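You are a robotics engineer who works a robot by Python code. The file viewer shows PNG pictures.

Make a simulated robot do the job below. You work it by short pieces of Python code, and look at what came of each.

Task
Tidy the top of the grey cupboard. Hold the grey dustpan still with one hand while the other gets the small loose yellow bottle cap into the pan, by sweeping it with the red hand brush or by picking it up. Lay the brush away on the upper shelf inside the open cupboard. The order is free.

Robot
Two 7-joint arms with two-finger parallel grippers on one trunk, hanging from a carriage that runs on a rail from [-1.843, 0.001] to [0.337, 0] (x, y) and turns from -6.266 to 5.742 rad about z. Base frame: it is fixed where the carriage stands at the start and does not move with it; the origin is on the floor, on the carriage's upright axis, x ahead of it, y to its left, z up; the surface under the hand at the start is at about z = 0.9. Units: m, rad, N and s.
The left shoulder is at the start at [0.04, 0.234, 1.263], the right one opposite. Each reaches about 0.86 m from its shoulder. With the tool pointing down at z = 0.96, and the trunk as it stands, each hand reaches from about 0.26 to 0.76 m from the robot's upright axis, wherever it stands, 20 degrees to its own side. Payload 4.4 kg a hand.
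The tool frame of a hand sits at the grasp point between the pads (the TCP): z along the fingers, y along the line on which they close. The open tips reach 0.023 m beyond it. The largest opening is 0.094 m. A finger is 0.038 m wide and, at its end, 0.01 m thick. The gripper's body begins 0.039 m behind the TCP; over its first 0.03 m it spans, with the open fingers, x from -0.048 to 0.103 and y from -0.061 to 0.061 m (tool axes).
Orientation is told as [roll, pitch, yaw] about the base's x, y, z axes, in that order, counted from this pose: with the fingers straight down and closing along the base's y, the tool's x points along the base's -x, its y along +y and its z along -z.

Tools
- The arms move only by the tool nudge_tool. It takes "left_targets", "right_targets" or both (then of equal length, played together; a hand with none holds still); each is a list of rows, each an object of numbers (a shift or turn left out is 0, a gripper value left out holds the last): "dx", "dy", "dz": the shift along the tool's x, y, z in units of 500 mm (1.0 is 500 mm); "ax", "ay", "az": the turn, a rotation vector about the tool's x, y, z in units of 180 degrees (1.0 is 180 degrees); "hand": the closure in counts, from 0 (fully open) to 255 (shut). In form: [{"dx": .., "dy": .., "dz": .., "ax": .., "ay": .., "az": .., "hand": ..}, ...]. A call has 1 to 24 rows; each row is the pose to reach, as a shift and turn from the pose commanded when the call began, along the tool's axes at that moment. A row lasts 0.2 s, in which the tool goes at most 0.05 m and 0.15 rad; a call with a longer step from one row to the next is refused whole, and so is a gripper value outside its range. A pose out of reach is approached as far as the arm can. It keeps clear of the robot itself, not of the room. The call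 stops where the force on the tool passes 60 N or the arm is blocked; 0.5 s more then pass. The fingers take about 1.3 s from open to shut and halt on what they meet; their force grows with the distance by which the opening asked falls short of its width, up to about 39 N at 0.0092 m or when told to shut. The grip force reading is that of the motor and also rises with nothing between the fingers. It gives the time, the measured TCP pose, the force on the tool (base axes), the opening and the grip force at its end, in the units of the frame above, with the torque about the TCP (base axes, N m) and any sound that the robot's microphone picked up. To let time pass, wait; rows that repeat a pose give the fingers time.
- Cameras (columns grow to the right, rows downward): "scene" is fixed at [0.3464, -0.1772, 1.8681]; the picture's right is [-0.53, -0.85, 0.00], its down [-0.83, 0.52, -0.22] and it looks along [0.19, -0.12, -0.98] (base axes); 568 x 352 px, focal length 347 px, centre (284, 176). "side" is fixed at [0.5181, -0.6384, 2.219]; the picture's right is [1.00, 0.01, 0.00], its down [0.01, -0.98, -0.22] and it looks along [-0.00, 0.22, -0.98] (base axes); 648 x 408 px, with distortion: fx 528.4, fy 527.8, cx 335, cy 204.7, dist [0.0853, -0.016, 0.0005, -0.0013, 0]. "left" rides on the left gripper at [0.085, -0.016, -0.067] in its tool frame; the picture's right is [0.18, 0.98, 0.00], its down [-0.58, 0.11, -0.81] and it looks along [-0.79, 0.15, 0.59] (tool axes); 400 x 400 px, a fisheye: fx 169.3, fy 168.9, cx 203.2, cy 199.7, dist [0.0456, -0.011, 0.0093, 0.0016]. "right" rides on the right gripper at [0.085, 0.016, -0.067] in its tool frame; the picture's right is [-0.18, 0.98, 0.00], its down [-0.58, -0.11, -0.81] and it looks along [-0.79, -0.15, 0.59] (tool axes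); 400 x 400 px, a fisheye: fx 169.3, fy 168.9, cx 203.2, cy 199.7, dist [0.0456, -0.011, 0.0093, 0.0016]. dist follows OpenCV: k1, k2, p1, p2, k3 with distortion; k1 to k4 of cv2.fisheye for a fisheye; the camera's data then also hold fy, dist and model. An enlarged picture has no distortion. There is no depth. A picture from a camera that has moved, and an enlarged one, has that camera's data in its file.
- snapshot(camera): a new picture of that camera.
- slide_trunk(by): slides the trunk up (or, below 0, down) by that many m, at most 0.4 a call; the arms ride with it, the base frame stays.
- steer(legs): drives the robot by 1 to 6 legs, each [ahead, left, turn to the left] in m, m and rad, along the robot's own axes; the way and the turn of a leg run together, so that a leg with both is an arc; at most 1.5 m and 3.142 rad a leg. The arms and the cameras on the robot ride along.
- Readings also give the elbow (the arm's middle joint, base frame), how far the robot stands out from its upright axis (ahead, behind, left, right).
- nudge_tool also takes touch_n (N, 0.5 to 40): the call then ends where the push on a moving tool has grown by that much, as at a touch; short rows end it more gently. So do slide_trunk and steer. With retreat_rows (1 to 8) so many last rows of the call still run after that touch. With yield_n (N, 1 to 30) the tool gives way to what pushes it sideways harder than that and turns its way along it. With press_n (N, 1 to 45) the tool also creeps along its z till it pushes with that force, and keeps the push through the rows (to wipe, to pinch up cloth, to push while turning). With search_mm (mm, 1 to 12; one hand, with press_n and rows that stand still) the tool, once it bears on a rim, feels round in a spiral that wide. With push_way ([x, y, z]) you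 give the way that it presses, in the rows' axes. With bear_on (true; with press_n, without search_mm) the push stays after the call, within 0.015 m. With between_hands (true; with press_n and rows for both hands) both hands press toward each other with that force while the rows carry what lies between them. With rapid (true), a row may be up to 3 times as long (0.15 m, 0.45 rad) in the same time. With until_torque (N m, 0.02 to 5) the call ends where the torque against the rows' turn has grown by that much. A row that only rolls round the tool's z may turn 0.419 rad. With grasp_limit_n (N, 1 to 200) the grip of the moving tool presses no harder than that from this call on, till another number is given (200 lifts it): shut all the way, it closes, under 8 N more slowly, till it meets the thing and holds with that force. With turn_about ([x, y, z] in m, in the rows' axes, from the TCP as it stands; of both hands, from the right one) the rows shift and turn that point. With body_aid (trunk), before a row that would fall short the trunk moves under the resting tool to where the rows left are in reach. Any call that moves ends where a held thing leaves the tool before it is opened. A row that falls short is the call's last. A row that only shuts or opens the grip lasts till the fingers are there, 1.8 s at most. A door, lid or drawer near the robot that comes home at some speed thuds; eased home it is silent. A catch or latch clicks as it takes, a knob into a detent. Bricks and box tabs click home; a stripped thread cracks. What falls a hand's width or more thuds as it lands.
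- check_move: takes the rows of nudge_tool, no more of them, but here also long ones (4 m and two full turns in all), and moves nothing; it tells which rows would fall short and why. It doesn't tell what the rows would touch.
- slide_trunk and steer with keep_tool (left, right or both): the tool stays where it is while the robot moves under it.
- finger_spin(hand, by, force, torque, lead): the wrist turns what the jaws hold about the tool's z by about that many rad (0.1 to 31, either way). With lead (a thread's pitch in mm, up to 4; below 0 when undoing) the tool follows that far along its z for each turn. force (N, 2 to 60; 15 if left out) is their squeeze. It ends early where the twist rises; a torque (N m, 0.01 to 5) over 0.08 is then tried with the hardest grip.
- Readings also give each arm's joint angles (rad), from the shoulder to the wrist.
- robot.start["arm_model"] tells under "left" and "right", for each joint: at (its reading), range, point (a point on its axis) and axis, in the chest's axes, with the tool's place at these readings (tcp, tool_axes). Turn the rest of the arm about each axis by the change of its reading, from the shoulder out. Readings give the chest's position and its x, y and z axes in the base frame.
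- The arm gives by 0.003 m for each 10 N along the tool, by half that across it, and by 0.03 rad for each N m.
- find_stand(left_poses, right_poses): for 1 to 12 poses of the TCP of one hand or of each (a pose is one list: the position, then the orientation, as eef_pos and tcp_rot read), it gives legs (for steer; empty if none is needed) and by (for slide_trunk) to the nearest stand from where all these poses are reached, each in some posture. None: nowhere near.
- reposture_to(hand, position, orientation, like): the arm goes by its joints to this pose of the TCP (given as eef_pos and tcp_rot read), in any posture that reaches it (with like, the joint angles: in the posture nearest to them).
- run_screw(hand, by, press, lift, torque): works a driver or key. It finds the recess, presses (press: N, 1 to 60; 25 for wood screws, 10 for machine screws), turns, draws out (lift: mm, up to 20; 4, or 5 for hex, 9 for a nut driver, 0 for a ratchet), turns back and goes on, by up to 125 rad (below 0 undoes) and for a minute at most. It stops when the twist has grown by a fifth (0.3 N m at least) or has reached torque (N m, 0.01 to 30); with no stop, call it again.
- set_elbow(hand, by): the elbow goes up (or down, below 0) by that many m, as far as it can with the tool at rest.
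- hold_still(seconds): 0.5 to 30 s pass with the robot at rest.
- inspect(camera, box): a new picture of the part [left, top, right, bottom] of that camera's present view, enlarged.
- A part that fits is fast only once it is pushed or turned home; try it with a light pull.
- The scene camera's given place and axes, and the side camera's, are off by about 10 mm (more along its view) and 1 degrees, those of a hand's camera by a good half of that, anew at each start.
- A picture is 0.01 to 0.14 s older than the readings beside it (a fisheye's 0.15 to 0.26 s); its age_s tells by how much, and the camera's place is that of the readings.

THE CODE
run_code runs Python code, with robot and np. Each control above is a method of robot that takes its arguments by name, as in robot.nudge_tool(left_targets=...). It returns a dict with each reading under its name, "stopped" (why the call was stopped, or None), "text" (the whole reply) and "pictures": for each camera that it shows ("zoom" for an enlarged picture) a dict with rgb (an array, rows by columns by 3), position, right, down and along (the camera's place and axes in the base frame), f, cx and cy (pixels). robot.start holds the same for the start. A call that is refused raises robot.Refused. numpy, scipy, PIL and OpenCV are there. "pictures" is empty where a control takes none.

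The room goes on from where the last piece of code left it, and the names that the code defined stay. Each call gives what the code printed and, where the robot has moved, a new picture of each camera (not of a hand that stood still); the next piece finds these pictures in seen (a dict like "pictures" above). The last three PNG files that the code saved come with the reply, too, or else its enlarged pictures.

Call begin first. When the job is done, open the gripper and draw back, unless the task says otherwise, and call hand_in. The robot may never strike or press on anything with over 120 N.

Request:
begin()

```text
The code runs in /workdir/runs/start0.
time: 0.0
left_eef_pos: [0.5264, -0.0708, 1.2021]
left_tcp_rot: [-0.001, 0.0, 0.001]
left_force: [0.2, 0.5, 0.1]
left_torque: [-0.01, 0.02, -0.04]
left_gripper_width: 0.0938
left_gripper_force: 0.0
left_joint angles: [1.45, -0.002, -1.091, 1.367, 1.337, -2.011, 1.286]
left_elbow: [0.4126, 0.2047, 1.2342]
right_eef_pos: [0.3974, -0.4934, 1.2476]
right_tcp_rot: [-0.001, 0.0, 0.001]
right_force: [-0.5, -0.3, -0.4]
right_torque: [0.01, -0.02, 0.0]
right_gripper_width: 0.0939
right_gripper_force: 0.0
right_joint angles: [1.417, 1.422, -0.965, 1.88, 1.695, -2.011, 0.476]
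right_elbow: [0.1212, -0.6012, 1.2673]
trunk travel left (down, up): [-0.4, 0.37]
robot x, y, heading: [0.0007, -0.0013, 0.001]
stands out: [0.574, 0.094, 0.302, 0.671]
chest position: [-0.0013, -0.0007, 1.2623]
chest axes: [[1.0, 0.0, 0.0], [0.0, 1.0, 0.0], [0.0, 0.0, 1.0]]
at 0 s; pictures: scene, right, left, side
```

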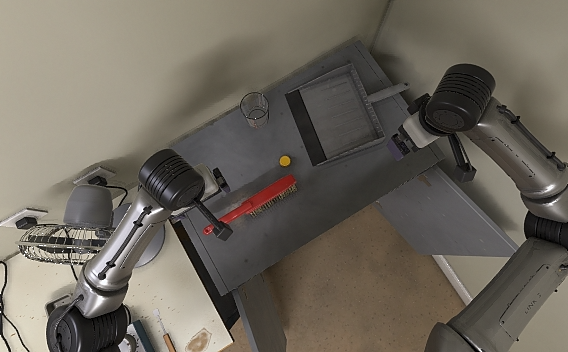

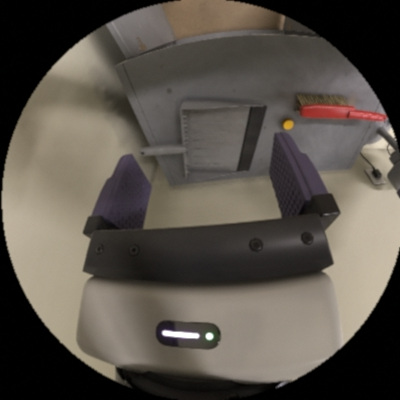

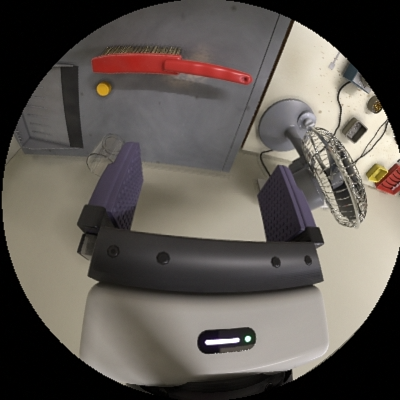

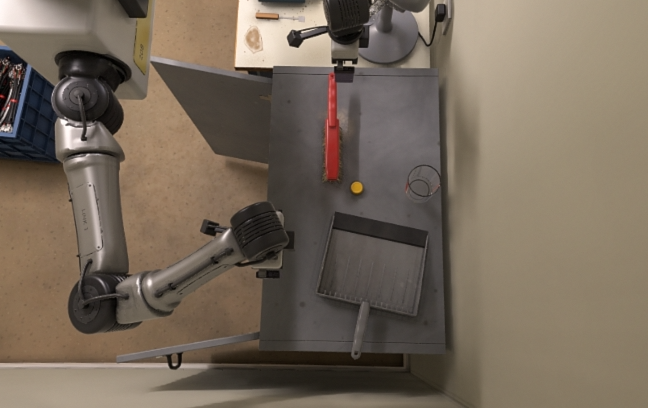

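```python
import json
from PIL import Image
print(robot.start.keys())
for k,v in robot.start['pictures'].items():
    print(k,{a:(b if a!='rgb' else b.shape) for a,b in v.items()})
print(robot.start['arm_model'])
r=robot.inspect(camera='side',box=[240,40,480,380])
z=r['pictures']['zoom']; print({a:(b if a!='rgb' else b.shape) for a,b in z.items()})
Image.fromarray(z['rgb']).save('a.png')
r=robot.inspect(camera='scene',box=[170,30,470,300])
z2=r['pictures']['zoom']; print({a:(b if a!='rgb' else b.shape) for a,b in z2.items()})
Image.fromarray(z2['rgb']).save('b.png')
```

```text
dict_keys(['stopped', 'text', 'time', 'left_eef_pos', 'left_tcp_rot', 'left_force', 'left_torque', 'left_gripper_width', 'left_gripper_force', 'left_joint angles', 'left_elbow', 'right_eef_pos', 'right_tcp_rot', 'right_force', 'right_torque', 'right_gripper_width', 'right_gripper_force', 'right_joint angles', 'right_elbow', 'trunk travel left (down, up)', 'robot x, y, heading', 'stands out', 'chest position', 'chest axes', 'pictures', 'arm_model'])
scene {'position': array([ 0.3464, -0.1772,  1.8681]), 'right': array([-0.5312, -0.8472,  0.    ]), 'down': array([-0.8263,  0.518 , -0.2211]), 'along': array([ 0.1873, -0.1175, -0.9752]), 'f': 346.7, 'cx': 284.0, 'cy': 176.0, 'age_s': 0.068, 'rgb': (352, 568, 3)}
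right {'position': array([ 0.3116, -0.4781,  1.316 ]), 'right': array([ 1.818e-01,  9.833e-01, -6.000e-04]), 'down': array([ 0.5801, -0.1068,  0.8075]), 'along': array([ 0.794 , -0.1471, -0.5899]), 'f': 169.3, 'cx': 203.2, 'cy': 199.7, 'fy': 168.9, 'dist': array([ 0.0456, -0.011 ,  0.0093,  0.0016]), 'model': 'fisheye', 'age_s': 0.16, 'rgb': (400, 400, 3)}
left {'position': array([ 0.4421, -0.0872,  1.2695]), 'right': array([-0.1825,  0.9832, -0.0019]), 'down': array([0.5818, 0.1095, 0.806 ]), 'along': array([ 0.7926,  0.146 , -0.592 ]), 'f': 169.3, 'cx': 203.2, 'cy': 199.7, 'fy': 168.9, 'dist': array([ 0.0456, -0.011 ,  0.0093,  0.0016]), 'model': 'fisheye', 'age_s': 0.225, 'rgb': (400, 400, 3)}
side {'position': array([ 0.5181, -0.6384,  2.219 ]), 'right': array([0.9999, 0.0112, 0.    ]), 'down': array([ 0.011 , -0.9765, -0.2152]), 'along': array([-0.0024,  0.2152, -0.9766]), 'f': 528.4, 'cx': 335.0, 'cy': 204.7, 'fy': 527.8, 'dist': array([ 0.0853, -0.016 ,  0.0005, -0.0013,  0.    ]), 'model': 'radial', 'age_s': 0.066, 'rgb': (408, 648, 3)}
{'left': {'at': [1.45107, -0.00122, -1.09048, 1.36694, 1.33675, -2.0101, 1.28648], 'range': [[-1.15192, 2.96706], [-0.40143, 2.56563], [-2.56563, 2.56563], [0.03491, 2.51327], [-2.86234, 2.86234], [-2.00713, 2.00713], [-3.00197, 3.00197]], 'point': [[0.04, 0.1614, 0.0], [0.04, 0.2343, 0.0], [0.1515, 0.2342, -0.0134], [0.4135, 0.2062, -0.0304], [0.47, 0.1213, 0.0073], [0.5262, -0.071, 0.1014], [0.5262, -0.071, 0.0464]], 'axis': [[0.0, -1.0, 0.0], [0.1195, 0.0, 0.9928], [-0.9928, 0.0012, 0.1195], [-0.1065, -0.4621, -0.8804], [-0.254, 0.8687, -0.4252], [-0.9598, -0.2806, 0.0001], [0.0001, -0.0001, 1.0]], 'slides': [False, False, False, False, False, False, False], 'tcp': [0.5262, -0.071, -0.0606], 'tool_axes': [[-1.0, 0.0, 0.0001], [0.0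, 1.0, 0.0001], [-0.0001, 0.0001, -1.0]]}, 'right': {'at': [1.41721, 1.42244, -0.96447, 1.8792, 1.69402, -2.0101, 0.47665], 'range': [[-1.15192, 2.96706], [-0.40143, 2.56563], [-2.56563, 2.56563], [0.03491, 2.51327], [-2.86234, 2.86234], [-2.00713, 2.00713], [-3.00197, 3.00197]], 'point': [[0.04, -0.1614, 0.0], [0.04, -0.2344, 0.0], [0.0564, -0.3455, -0.0025], [0.1225, -0.6009, 0.0053], [0.2191, -0.5859, 0.053], [0.397, -0.4939, 0.1471], [0.397, -0.4939, 0.0921]], 'axis': [[0.0, -1.0, 0.0], [-0.153, 0.0, -0.9882], [0.1461, -0.989, -0.0226], [-0.4312, -0.0842, 0.8983], [0.804, 0.416, 0.425], [0.4593, -0.8883, 0.0005], [-0.0001, -0.0006, -1.0]], 'slides': [False, False, False, False, False, False, False], 'tcp': [0.397, -0.4939, -0.0149], 'tool_axes': [[-1.0, -0.0006, 0.0001], [-0.0006, 1.0, -0.0006], [-0.0001, -0.0006, -1.0]]}}
{'position': array([ 0.5181, -0.6384,  2.219 ]), 'right': array([0.9999, 0.0112, 0.    ]), 'down': array([ 0.011 , -0.9765, -0.2152]), 'along': array([-0.0024,  0.2152, -0.9766]), 'f': 642.9, 'cx': 293.7, 'cy': 199.0, 'age_s': 0.066, 'rgb': (411, 648, 3)}
{'position': array([ 0.3464, -0.1772,  1.8681]), 'right': array([-0.5312, -0.8472,  0.    ]), 'down': array([-0.8263,  0.518 , -0.2211]), 'along': array([ 0.1873, -0.1175, -0.9752]), 'f': 452.0, 'cx': 237.1, 'cy': 190.3, 'age_s': 0.068, 'rgb': (352, 568, 3)}
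at 0 s; pictures: a.png, b.png
```

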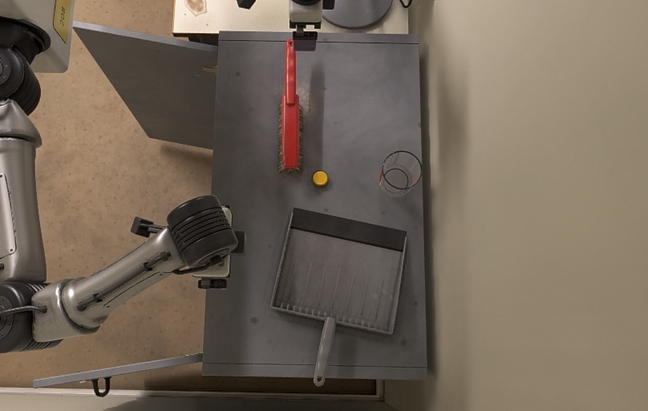

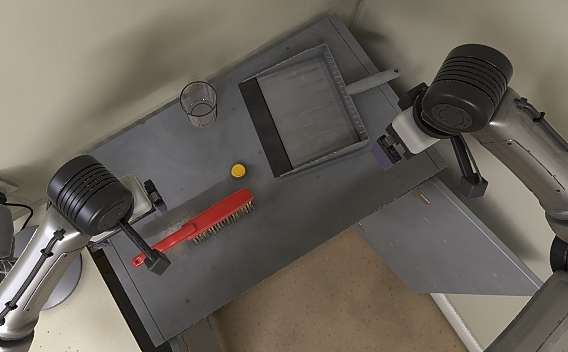

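```python
import cv2
from scipy.spatial.transform import Rotation as Rot
def ray(c,u,v):
    fx=c['f']; fy=c.get('fy',fx)
    K=np.array([[fx,0,c['cx']],[0,fy,c['cy']],[0,0,1.]])
    p=np.array([[[u,v]]],float)
    m=c.get('model')
    if m=='fisheye':
        q=cv2.fisheye.undistortPoints(p,K,np.array(c['dist'],float))[0,0]
    elif m=='radial':
        q=cv2.undistortPoints(p,K,np.array(c['dist'],float))[0,0]
    else:
        q=np.array([(u-c['cx'])/fx,(v-c['cy'])/fy])
    d=q[0]*np.array(c['right'])+q[1]*np.array(c['down'])+np.array(c['along'])
    return np.array(c['position']),d/np.linalg.norm(d)
def onz(c,u,v,z):
    o,d=ray(c,u,v); return o+d*(z-o[2])/d[2]
def tri(*obs):
    A=np.zeros((3,3));b=np.zeros(3);rs=[]
    for c,u,v in obs:
        o,d=ray(c,u,v);M=np.eye(3)-np.outer(d,d);A+=M;b+=M@o;rs.append((o,M))
    p=np.linalg.solve(A,b)
    return p,[round(float(np.linalg.norm(M@(p-o))),4) for o,M in rs]
def proj(c,P):
    P=np.array(P,float)-c['position']
    q=np.array([P@c['right'],P@c['down'],P@c['along']])
    fx=c['f']; fy=c.get('fy',fx);m=c.get('model')
    if m=='fisheye':
        r=np.hypot(q[0],q[1]);th=np.arctan2(r,q[2]);k=c['dist']
        td=th*(1+k[0]*th**2+k[1]*th**4+k[2]*th**6+k[3]*th**8)
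        return np.array([c['cx']+fx*td*q[0]/r,c['cy']+fy*td*q[1]/r])
    x,y=q[:2]/q[2]
    if m=='radial':
        k=c['dist'];r2=x*x+y*y;s=1+k[0]*r2+k[1]*r2*r2
        x,y=x*s+2*k[2]*x*y+k[3]*(r2+2*x*x),y*s+k[2]*(r2+2*y*y)+2*k[3]*x*y
    return np.array([c['cx']+fx*x,c['cy']+fy*y])
def zoom(cam,box,name):
    z=robot.inspect(camera=cam,box=box)['pictures']['zoom']
    Image.fromarray(z['rgb']).save(name); return z
np.set_printoptions(precision=4,suppress=True)
S=robot.start['pictures']
print('cap',tri((S['scene'],285,160.5),(S['side'],357,187),(S['left'],103,89),(S['right'],288,125)))
print('cap',tri((S['scene'],285,160.5),(S['side'],357,187)))
print('cap',tri((S['left'],103,89),(S['right'],288,125)))
za=zoom('side',[290,60,400,210],'a.png')
zb=zoom('scene',[190,140,320,260],'b.png')
zc=zoom('left',[70,20,270,140],'c.png')
```

```text
cap (array([ 0.5656, -0.299 ,  0.9068]), [0.0206, 0.0059, 0.0102, 0.0166])
cap (array([ 0.565 , -0.3129,  0.94  ]), [0.0048, 0.0048])
cap (array([ 0.5613, -0.285 ,  0.9084]), [0.0037, 0.0037])
at 0 s; pictures: a.png, b.png, c.png
```

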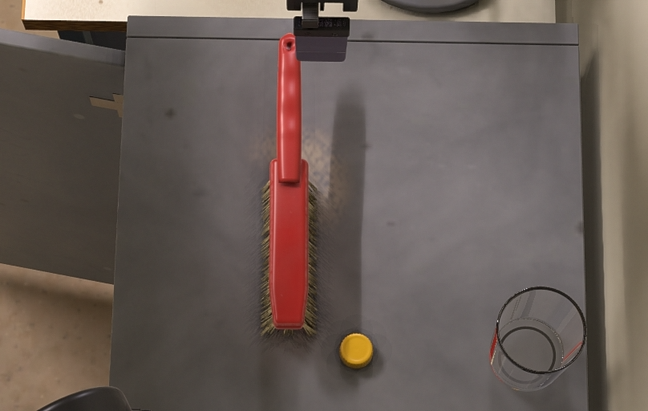

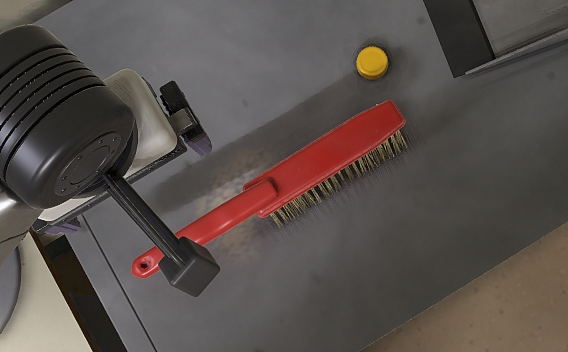

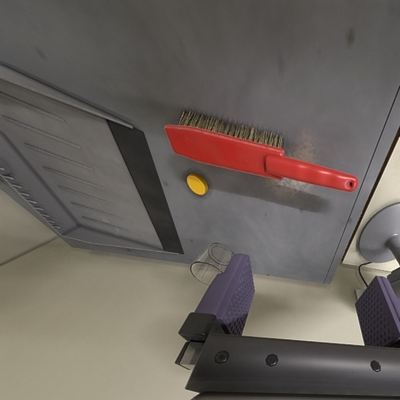

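```python
sd=S['side'];sc=S['scene']
for n,(u,v) in dict(FL=(273,67),BL=(438,69),BR=(445,353),FR=(259,350),ldoor_out=(151,58),rdoor_out=(117,358),cap=(357,187),glass=(420,187),lipF=(335,212),lipB=(429,231)).items():
    print('side',n,onz(sd,u,v,0.9))
for n,(u,v) in dict(FL=(222,295),BR=(357,37),FR=(445,158),rdoor_out=(519,247),cap=(285,161),glass=(256,115),lipF=(313,166),lipB=(285,94)).items():
    print('scene',n,onz(sc,u,v,0.9))
L=S['left'];R=S['right']
print('hole',tri((za,289,45),(zb,143,265)),tri((za,289,45),(zc,348,183)),tri((zb,143,265),(zc,348,183)))
print('cap',tri((za,356,349),(zc,198,184)),tri((zb,373,61),(zc,198,184)))
za=zoom('side',[300,200,450,370],'a.png')
zb=zoom('scene',[275,45,425,175],'b.png')
zc=zoom('right',[90,0,330,200],'c.png')
```

```text
side FL [0.3438 0.0305 0.9   ]
side BL [0.7876 0.0292 0.9   ]
side BR [ 0.7815 -0.7073  0.9   ]
side FR [ 0.3374 -0.7058  0.9   ]
side ldoor_out [0.0183 0.0493 0.9   ]
side rdoor_out [ 0.006  -0.7235  0.9   ]
side cap [ 0.571  -0.3004  0.9   ]
side glass [ 0.7328 -0.2986  0.9   ]
side lipF [ 0.5151 -0.3668  0.9   ]
side lipB [ 0.7527 -0.4131  0.9   ]
scene FL [0.3452 0.0179 0.9   ]
scene BR [ 0.7905 -0.7271  0.9   ]
scene FR [ 0.3298 -0.7175  0.9   ]
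scene rdoor_out [ 0.022  -0.7328  0.9   ]
scene cap [ 0.5685 -0.3199  0.9   ]
scene glass [ 0.7347 -0.3222  0.9   ]
scene lipF [ 0.513  -0.3804  0.9   ]
scene lipB [ 0.7463 -0.4315  0.9   ]
hole (array([ 0.5015, -0.0441,  0.9962]), [0.0037, 0.0037]) (array([0.5058, 0.0025, 0.9094]), [0.0028, 0.0028]) (array([ 0.4473, -0.0861,  1.2643]), [0.0042, 0.0042])
cap (array([ 0.5713, -0.2976,  0.8829]), [0.0006, 0.0006]) (array([ 0.5899, -0.3323,  0.8198]), [0.0031, 0.0031])
at 0 s; pictures: a.png, b.png, c.png
```

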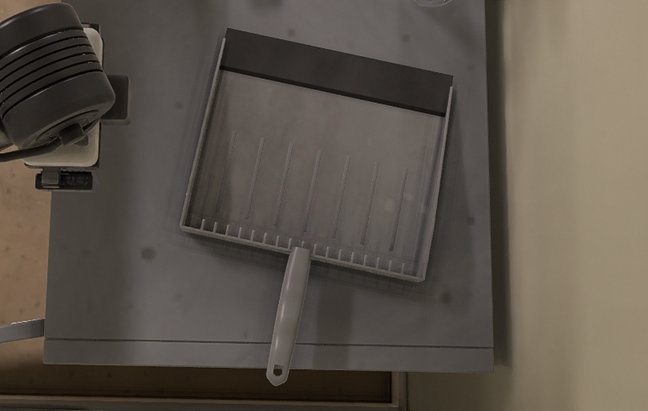

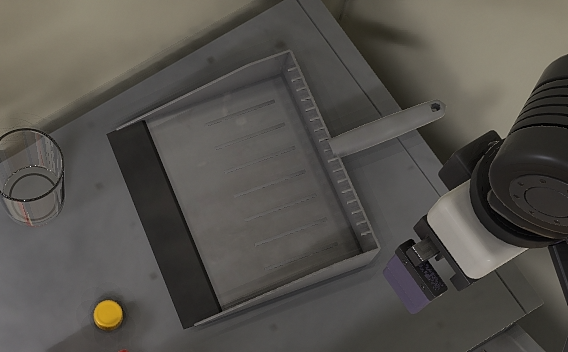

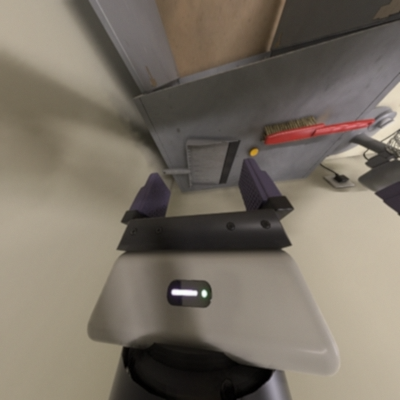

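```python
R0=np.diag([-1.,1,-1])
def Rof(rpy): return Rot.from_euler('xyz',rpy).as_matrix()@R0
def rpyof(R): return Rot.from_matrix(R@R0).as_euler('xyz')
last=robot.start
def st():
    global last
    last=robot.hold_still(seconds=0.5); return last
def pose(h): return np.array(last[h+'_eef_pos'],float),Rof(last[h+'_tcp_rot'])
def show(r,hands=('left','right')):
    print('t',r.get('time'),'stopped:',r.get('stopped'),'base',r.get('robot x, y, heading'),'chest',r.get('chest position'))
    for h in hands:
        if h+'_eef_pos' in r: print(' ',h,r[h+'_eef_pos'],r[h+'_tcp_rot'],'F',r[h+'_force'],'T',r[h+'_torque'],'w',r[h+'_gripper_width'],'gf',r[h+'_gripper_force'],'q',r[h+'_joint angles'],'elb',r[h+'_elbow'])
def row(p0,Ra,p,Rb,hand=None):
    d=Ra.T@(p-p0)/0.5; a=Rot.from_matrix(Ra.T@Rb).as_rotvec()/np.pi
    o=dict(dx=float(d[0]),dy=float(d[1]),dz=float(d[2]),ax=float(a[0]),ay=float(a[1]),az=float(a[2]))
    if hand is not None:o['hand']=hand
    return o
def rows_to(h,p,R=None,step=0.03,astep=0.10,hand=None,n=None):
    p0,Ra=pose(h); p=np.array(p,float)
    if R is None:R=Ra
    rv=Rot.from_matrix(Ra.T@R).as_rotvec()
    if n is None:n=int(max(1,np.ceil(np.linalg.norm(p-p0)/step),np.ceil(np.linalg.norm(rv)/astep)))
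    return [row(p0,Ra,p0+(p-p0)*i/n,Ra@Rot.from_rotvec(rv*i/n).as_matrix(),hand) for i in range(1,n+1)]
def chk(h,p,R=None,**k):
    rs=rows_to(h,p,R,**k)
    if len(rs)>24: rs=rows_to(h,p,R,n=24)
    return robot.check_move(**{h+'_targets':rs})['text']
def go(h,p,R=None,step=0.03,astep=0.10,hand=None,quiet=False,**kw):
    global last
    while True:
        rs=rows_to(h,p,R,step,astep,hand)
        more=len(rs)>24
        last=robot.nudge_tool(**{h+'_targets':rs[:24]},**kw)
        if last['stopped'] or not more:break
    if not quiet: show(last,(h,))
    return last
AM=robot.start['arm_model']
def fk(h,q,cp=None,ca=None):
    m=AM[h];T=np.eye(4);pts=[]
    for i in range(7):
        a=np.array(m['axis'][i]);a=a/np.linalg.norm(a);pt=np.array(m['point'][i])
        pts.append(T[:3,:3]@pt+T[:3,3])
        Ri=Rot.from_rotvec(a*(q[i]-m['at'][i])).as_matrix()
        Ti=np.eye(4);Ti[:3,:3]=Ri;Ti[:3,3]=pt-Ri@pt
        T=T@Ti
    p=T[:3,:3]@np.array(m['tcp'])+T[:3,3];R=T[:3,:3]@np.array(m['tool_axes']).T
    pts=np.array(pts)
    if cp is None: cp=np.array(last['chest position']);ca=np.array(last['chest axes']).T
    return ca@p+cp,ca@R,pts@ca.T+cp
print(fk('right',last['right_joint angles']))
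last=robot.steer(legs=[[-0.3,0,0]]);show(last)
print(last['text'])
print(chk('right',[0.08,-0.40,0.85],Rof([0,-0.5,0])))
```

```text
(array([ 0.3955, -0.4942,  1.2471]), array([[-1.    , -0.0028, -0.002 ],
       [-0.0028,  1.    , -0.0006],
       [ 0.002 , -0.0006, -1.    ]]), array([[ 0.0387, -0.1621,  1.2623],
       [ 0.0387, -0.2351,  1.2623],
       [ 0.0551, -0.3462,  1.2598],
       [ 0.1214, -0.6016,  1.2675],
       [ 0.218 , -0.5864,  1.3152],
       [ 0.3958, -0.4942,  1.4091],
       [ 0.3957, -0.4942,  1.3541]]))
t 2.4 stopped: None base [-0.3008, 0.0014, 0.004] chest [-0.2993, -0.0004, 1.2628]
  left [0.2273, -0.0699, 1.2029] [-0.001, 0.0, 0.003] F [0.5, 0.3, -0.4] T [-0.01, -0.01, -0.02] w 0.0938 gf 0.1 q [1.45, -0.002, -1.091, 1.367, 1.337, -2.011, 1.286] elb [0.1149, 0.2066, 1.234]
  right [0.0994, -0.4927, 1.2483] [-0.001, 0.0, 0.002] F [-0.2, 0.3, 0.0] T [-0.03, 0.02, -0.04] w 0.0939 gf 0.0 q [1.417, 1.422, -0.965, 1.88, 1.695, -2.011, 0.476] elb [-0.1784, -0.603, 1.2682]
time: 2.4
left_eef_pos: [0.2273, -0.0699, 1.2029]
left_tcp_rot: [-0.001, 0.0, 0.003]
left_force: [0.5, 0.3, -0.4]
left_torque: [-0.01, -0.01, -0.02]
left_gripper_width: 0.0938
left_gripper_force: 0.1
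left_joint angles: [1.45, -0.002, -1.091, 1.367, 1.337, -2.011, 1.286]
left_elbow: [0.1149, 0.2066, 1.234]
right_eef_pos: [0.0994, -0.4927, 1.2483]
right_tcp_rot: [-0.001, 0.0, 0.002]
right_force: [-0.2, 0.3, 0.0]
right_torque: [-0.03, 0.02, -0.04]
right_gripper_width: 0.0939
right_gripper_force: 0.0
right_joint angles: [1.417, 1.422, -0.965, 1.88, 1.695, -2.011, 0.476]
right_elbow: [-0.1784, -0.603, 1.2682]
trunk travel left (down, up): [-0.4, 0.37]
robot x, y, heading: [-0.3008, 0.0014, 0.004]
stands out: [0.574, 0.094, 0.302, 0.671]
chest position: [-0.2993, -0.0004, 1.2628]
chest axes: [[1.0, 0.0015, -0.0003], [-0.0015, 1.0, 0.0], [0.0003, 0.0, 1.0]]
every row is in reach
at 2 s; pictures: scene, right, left, side
```

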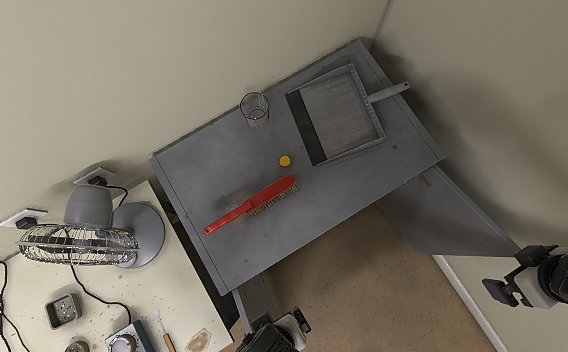

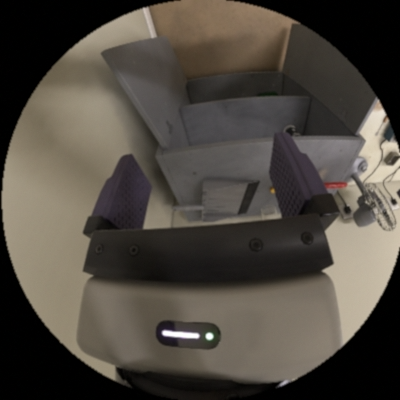

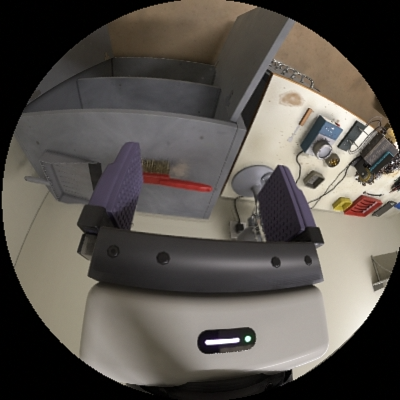

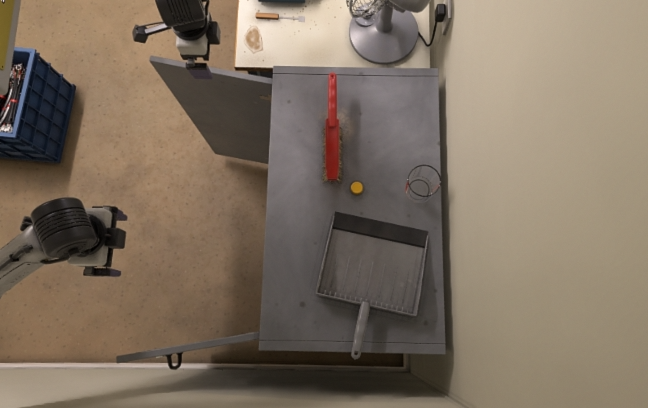

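```python
V1=dict(seen)
go('right',[0.10,-0.38,1.0],Rof([0,-0.3,0]))
V2=last['pictures']['right']
go('right',[0.12,-0.36,0.82],Rof([0,-0.6,0]))
V3=robot.snapshot(camera='right')['pictures']['right']
def up(c,name,s=3,rot=False):
    im=Image.fromarray(c['rgb']).resize((c['rgb'].shape[1]*s,c['rgb'].shape[0]*s),Image.BICUBIC)
    if rot: im=im.rotate(180)
    im.save(name)
up(V2,'a.png',2);up(V3,'b.png',2)
```

```text
t 4.9 stopped: None base [-0.3013, 0.0014, 0.004] chest [-0.2995, -0.0006, 1.2628]
  right [0.099, -0.3813, 1.0002] [0.004, -0.302, -0.003] F [-0.3, -0.5, 0.5] T [0.04, -0.01, -0.01] w 0.0939 gf 0.0 q [0.927, 1.417, -1.237, 2.255, 1.065, -1.201, 0.913] elb [-0.1842, -0.6001, 1.2186]
Traceback (most recent call last):
  File "code5", line 4, in <module>
    V2=last['pictures']['right']
       ~~~~~~~~~~~~~~~~^^^^^^^^^
KeyError: 'right'
at 5 s; pictures: scene, right, side
```

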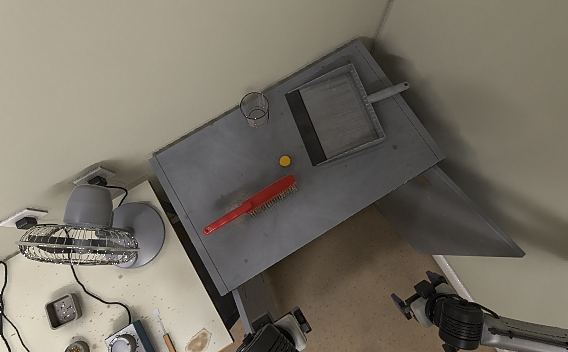

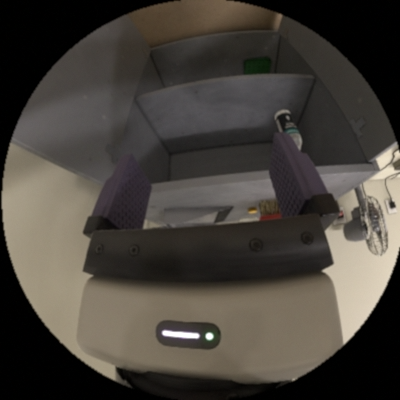

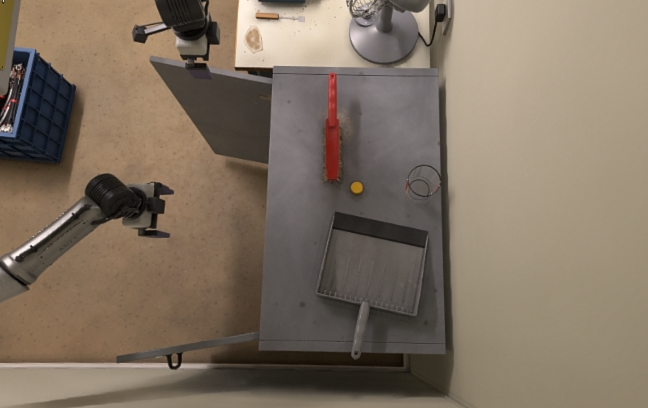

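```python
def snap(c): return robot.snapshot(camera=c)['pictures'][c]
def up(c,name,s=2,rot=False):
    im=Image.fromarray(c['rgb']).resize((c['rgb'].shape[1]*s,c['rgb'].shape[0]*s),Image.BICUBIC)
    if rot: im=im.rotate(180)
    im.save(name)
V2=snap('right')
go('right',[0.12,-0.36,0.82],Rof([0,-0.6,0]))
robot.hold_still(seconds=0.5)
V3=snap('right')
up(V1['right'],'a.png',2);up(V2,'b.png',2);up(V3,'c.png',2)
```

```text
t 6.8 stopped: None base [-0.3013, 0.0014, 0.004] chest [-0.2994, -0.0005, 1.2626]
  right [0.1193, -0.3592, 0.8191] [-0.007, -0.596, 0.007] F [0.8, 0.2, -0.5] T [-0.01, 0.01, 0.0] w 0.0939 gf 0.0 q [0.621, 1.178, -1.414, 1.974, 0.232, -0.82, 1.347] elb [-0.1544, -0.5691, 1.1248]
at 7 s; pictures: scene, right, side, a.png, b.png, c.png
```

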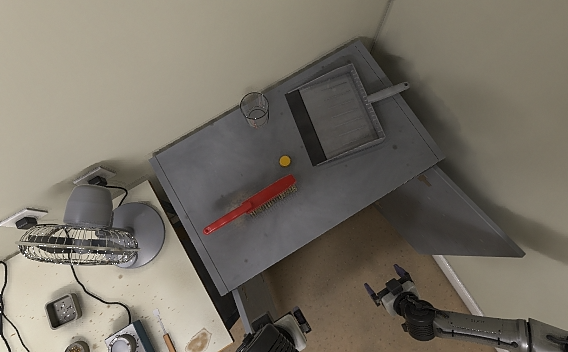

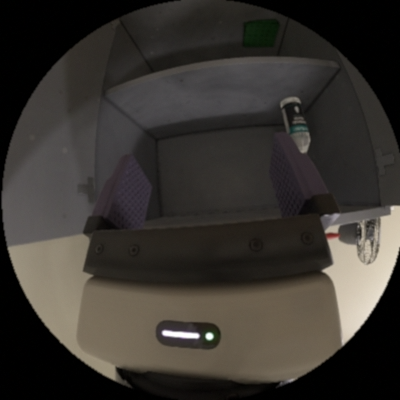

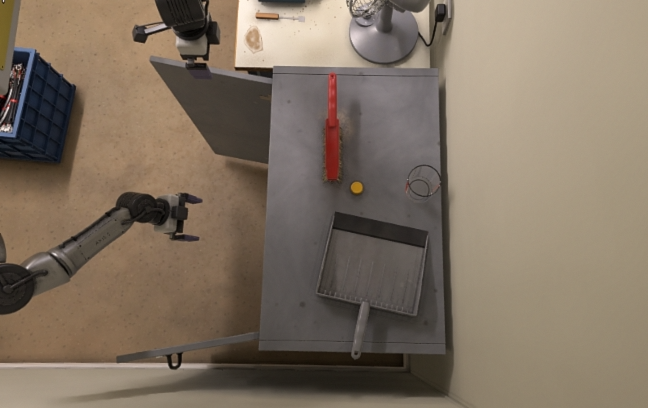

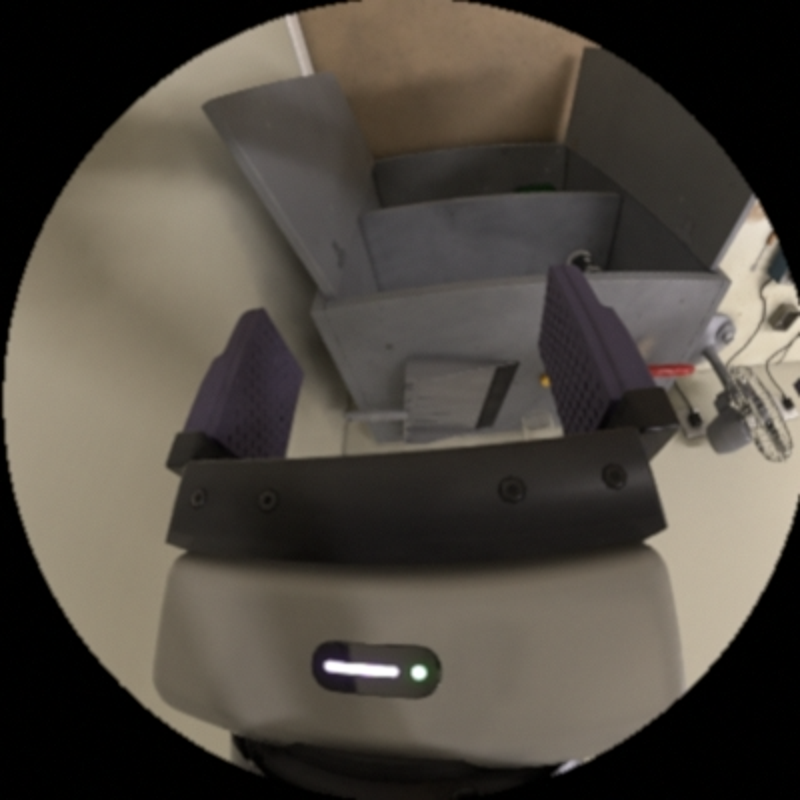

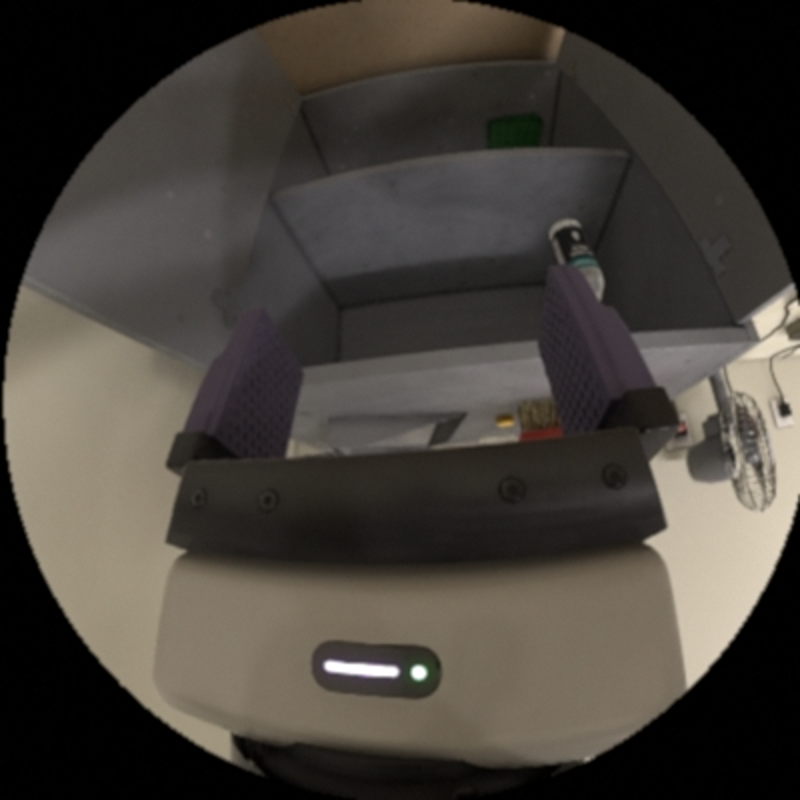

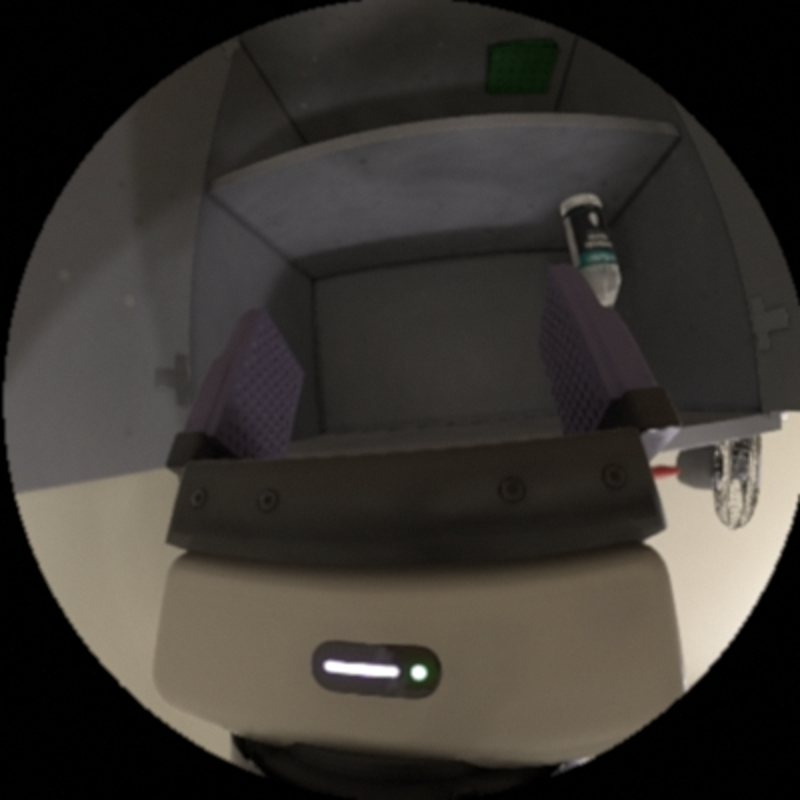

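```python
A=V1['right']
def t2(*o): return tri(*[(c,u/2-.25,v/2-.25) for c,u,v in o])
print('shelf FR',t2((A,362,215),(V2,274,198),(V3,212,189)))
print('shelf FL',t2((A,620,197),(V2,629,156),(V3,679,136)))
print('shelf BR',t2((V2,341,309),(V3,314,280)))
print('bottle base',t2((V2,565,228),(V3,580,205)))
print('top FL',t2((A,729,279),(V2,757,339),(V3,781,428)))
print('bottom FR',t2((A,374,163),(V2,302,100)))
print('green',t2((V2,541,116),(V3,557,41)))
for z in (0.45,0.5,0.55):
    print(z,onz(V3,106,94.5,z),onz(V3,339,68,z),onz(V3,157,140,z),onz(V3,290,102,z),onz(V3,220,67,z))
```

```text
shelf FR (array([ 0.3384, -0.6502,  0.4796]), [0.0042, 0.0035, 0.0029])
shelf FL (array([0.3464, 0.0242, 0.4863]), [0.0015, 0.0007, 0.0022])
shelf BR (array([ 0.765 , -0.6638,  0.4661]), [0.0005, 0.0005])
bottle base (array([ 0.5363, -0.0775,  0.4908]), [0.002, 0.002])
top FL (array([0.3257, 0.0487, 0.8935]), [0.0044, 0.0026, 0.002])
bottom FR (array([ 0.3051, -0.6443,  0.0674]), [0.0022, 0.0022])
green (array([ 0.4762, -0.006 ,  0.0601]), [0.0016, 0.0016])
0.45 [ 0.3682 -0.6727  0.45  ] [0.3842 0.0608 0.45  ] [ 0.8019 -0.6786  0.45  ] [ 0.5986 -0.0469  0.45  ] [ 0.3834 -0.3172  0.45  ]
0.5 [ 0.321  -0.6293  0.5   ] [0.3349 0.0072 0.5   ] [ 0.6974 -0.6344  0.5   ] [ 0.5209 -0.0862  0.5   ] [ 0.3342 -0.3208  0.5   ]
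0.55 [ 0.2738 -0.5859  0.55  ] [ 0.2856 -0.0464  0.55  ] [ 0.5928 -0.5902  0.55  ] [ 0.4432 -0.1256  0.55  ] [ 0.285  -0.3244  0.55  ]
at 7 s; pictures: none, as the robot has not moved
```

```python
print('ltable corner',tri((S['side'],235,69),(S['scene'],234,341)))
go('right',[0.12,-0.38,1.12],Rof([0,0,0]))
print(chk('left',[0.12,0.22,1.42],Rof([0,-0.9,0])))
print(chk('right',[0.205,-0.14,1.12],Rof([0,0,np.pi/2])))
print(chk('right',[0.205,-0.14,1.12],Rof([0,0,-np.pi/2])))
```

```text
ltable corner (array([0.2205, 0.071 , 0.803 ]), [0.0017, 0.0017])
t 10.0 stopped: None base [-0.3013, 0.0014, 0.004] chest [-0.2996, -0.0003, 1.2574]
  right [0.1199, -0.3818, 1.1207] [0.007, -0.001, 0.005] F [-0.6, 0.1, -0.3] T [-0.02, -0.02, 0.03] w 0.0939 gf 0.1 q [1.318, 1.297, -1.199, 2.091, 1.578, -1.71, 0.78] elb [-0.13, -0.5876, 1.2367]
every row is in reach
right hand would fall short: row 15, 16 (row 15: the arm would meet the other arm; short by 0.018 m and 0.105 rad; the last pose is in reach with the trunk moved by 0.15 m; with body_aid the robot looks for a place from which the rows are in reach)
right hand would fall short: row 15, 16 (row 15: the arm would meet the other arm; short by 0.018 m and 0.105 rad; the last pose is in reach with the trunk moved by 0.15 m; with body_aid the robot looks for a place from which the rows are in reach)
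at 10 s; pictures: scene, right, side
```

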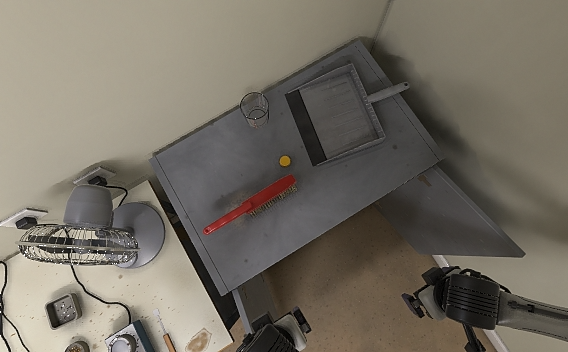

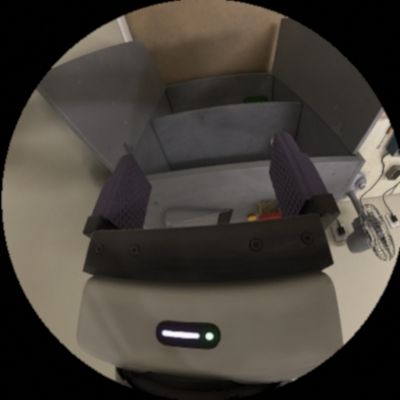

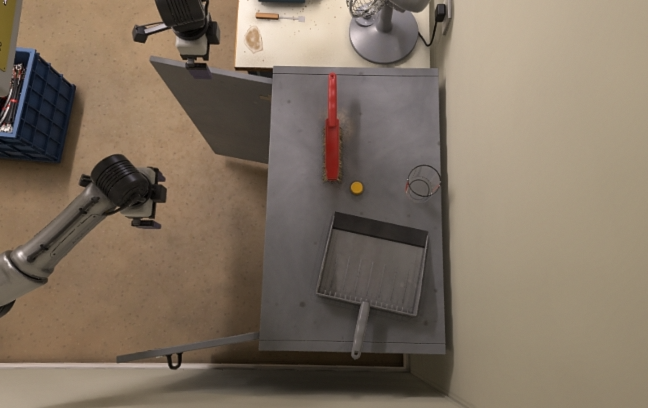

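```python
go('left',[0.20,0.20,1.44],Rof([0,-0.9,0]))
print(last['stands out'])
```

```text
t 13.1 stopped: None base [-0.3013, 0.0014, 0.004] chest [-0.3001, 0.0007, 1.2551]
  left [0.1995, 0.1996, 1.4394] [0.006, -0.898, -0.009] F [0.5, -0.3, -0.4] T [0.01, 0.0, -0.02] w 0.0938 gf 0.1 q [2.032, 0.784, -1.25, 1.974, 1.29, -1.689, 1.117] elb [-0.009, 0.4764, 1.3919]
[0.529, 0.094, 0.552, 0.662]
at 13 s; pictures: scene, left, side
```

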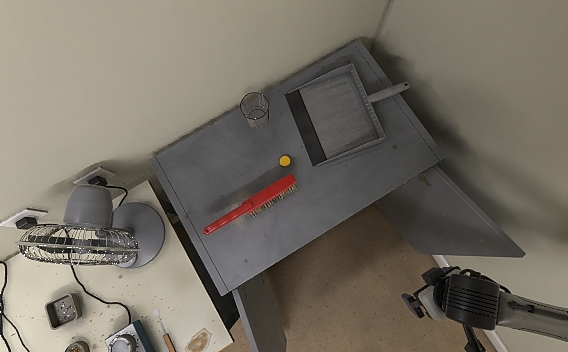

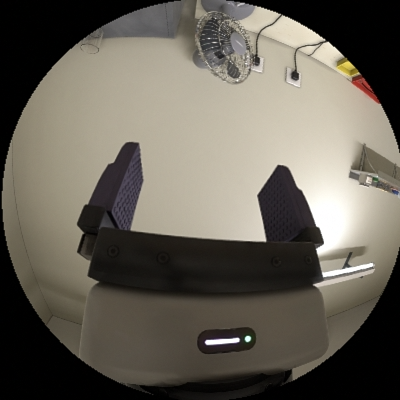

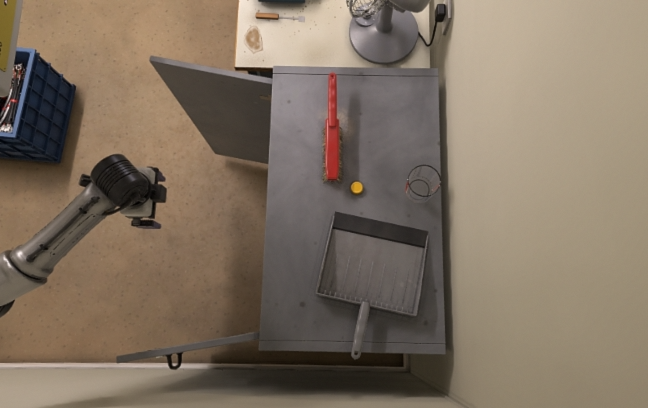

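```python
last=robot.steer(legs=[[0.28,0,0]]);show(last)
Rb=Rof([0,0,np.pi/2])
print(chk('right',[0.505,-0.22,1.12],Rb))
go('right',[0.505,-0.26,1.12],Rb)
st();W1=snap('right');up(W1,'a.png',3)
go('right',[0.505,-0.14,1.06],Rb)
st();W2=snap('right');up(W2,'b.png',3)
```

```text
t 15.3 stopped: None base [-0.023, 0.0003, 0.001] chest [-0.0214, -0.001, 1.2546]
  left [0.4795, 0.1969, 1.4411] [0.005, -0.898, -0.009] F [0.6, -0.2, 0.1] T [0.05, -0.01, 0.0] w 0.0938 gf 0.1 q [2.032, 0.784, -1.25, 1.974, 1.29, -1.689, 1.117] elb [0.2741, 0.4768, 1.3908]
  right [0.3968, -0.383, 1.1208] [0.007, -0.002, -0.002] F [-0.1, -1.1, 0.3] T [0.0, 0.05, 0.04] w 0.0939 gf 0.0 q [1.346, 1.3, -1.227, 2.091, 1.583, -1.705, 0.782] elb [0.1458, -0.5893, 1.2383]
every row is in reach
t 19.0 stopped: None base [-0.0214, -0.002, -0.004] chest [-0.0205, 0.0004, 1.2476]
  right [0.5053, -0.2583, 1.1181] [0.002, 0.005, 1.574] F [0.0, -0.6, 0.0] T [0.0, 0.02, 0.02] w 0.0939 gf 0.0 q [1.435, 0.845, -1.29, 1.787, 1.518, -1.768, -0.651] elb [0.2894, -0.4951, 1.2199]
t 20.9 stopped: None base [-0.0214, -0.002, -0.004] chest [-0.0204, 0.0002, 1.2476]
  right [0.5067, -0.1429, 1.063] [-0.003, 0.0, 1.571] F [-0.4, 0.0, -0.2] T [0.04, -0.02, 0.01] w 0.0939 gf 0.2 q [1.354, 0.597, -1.342, 1.759, 1.41, -1.705, -0.442] elb [0.3381, -0.4205, 1.185]
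at 21 s; pictures: scene, right, left, side, a.png, b.png
```

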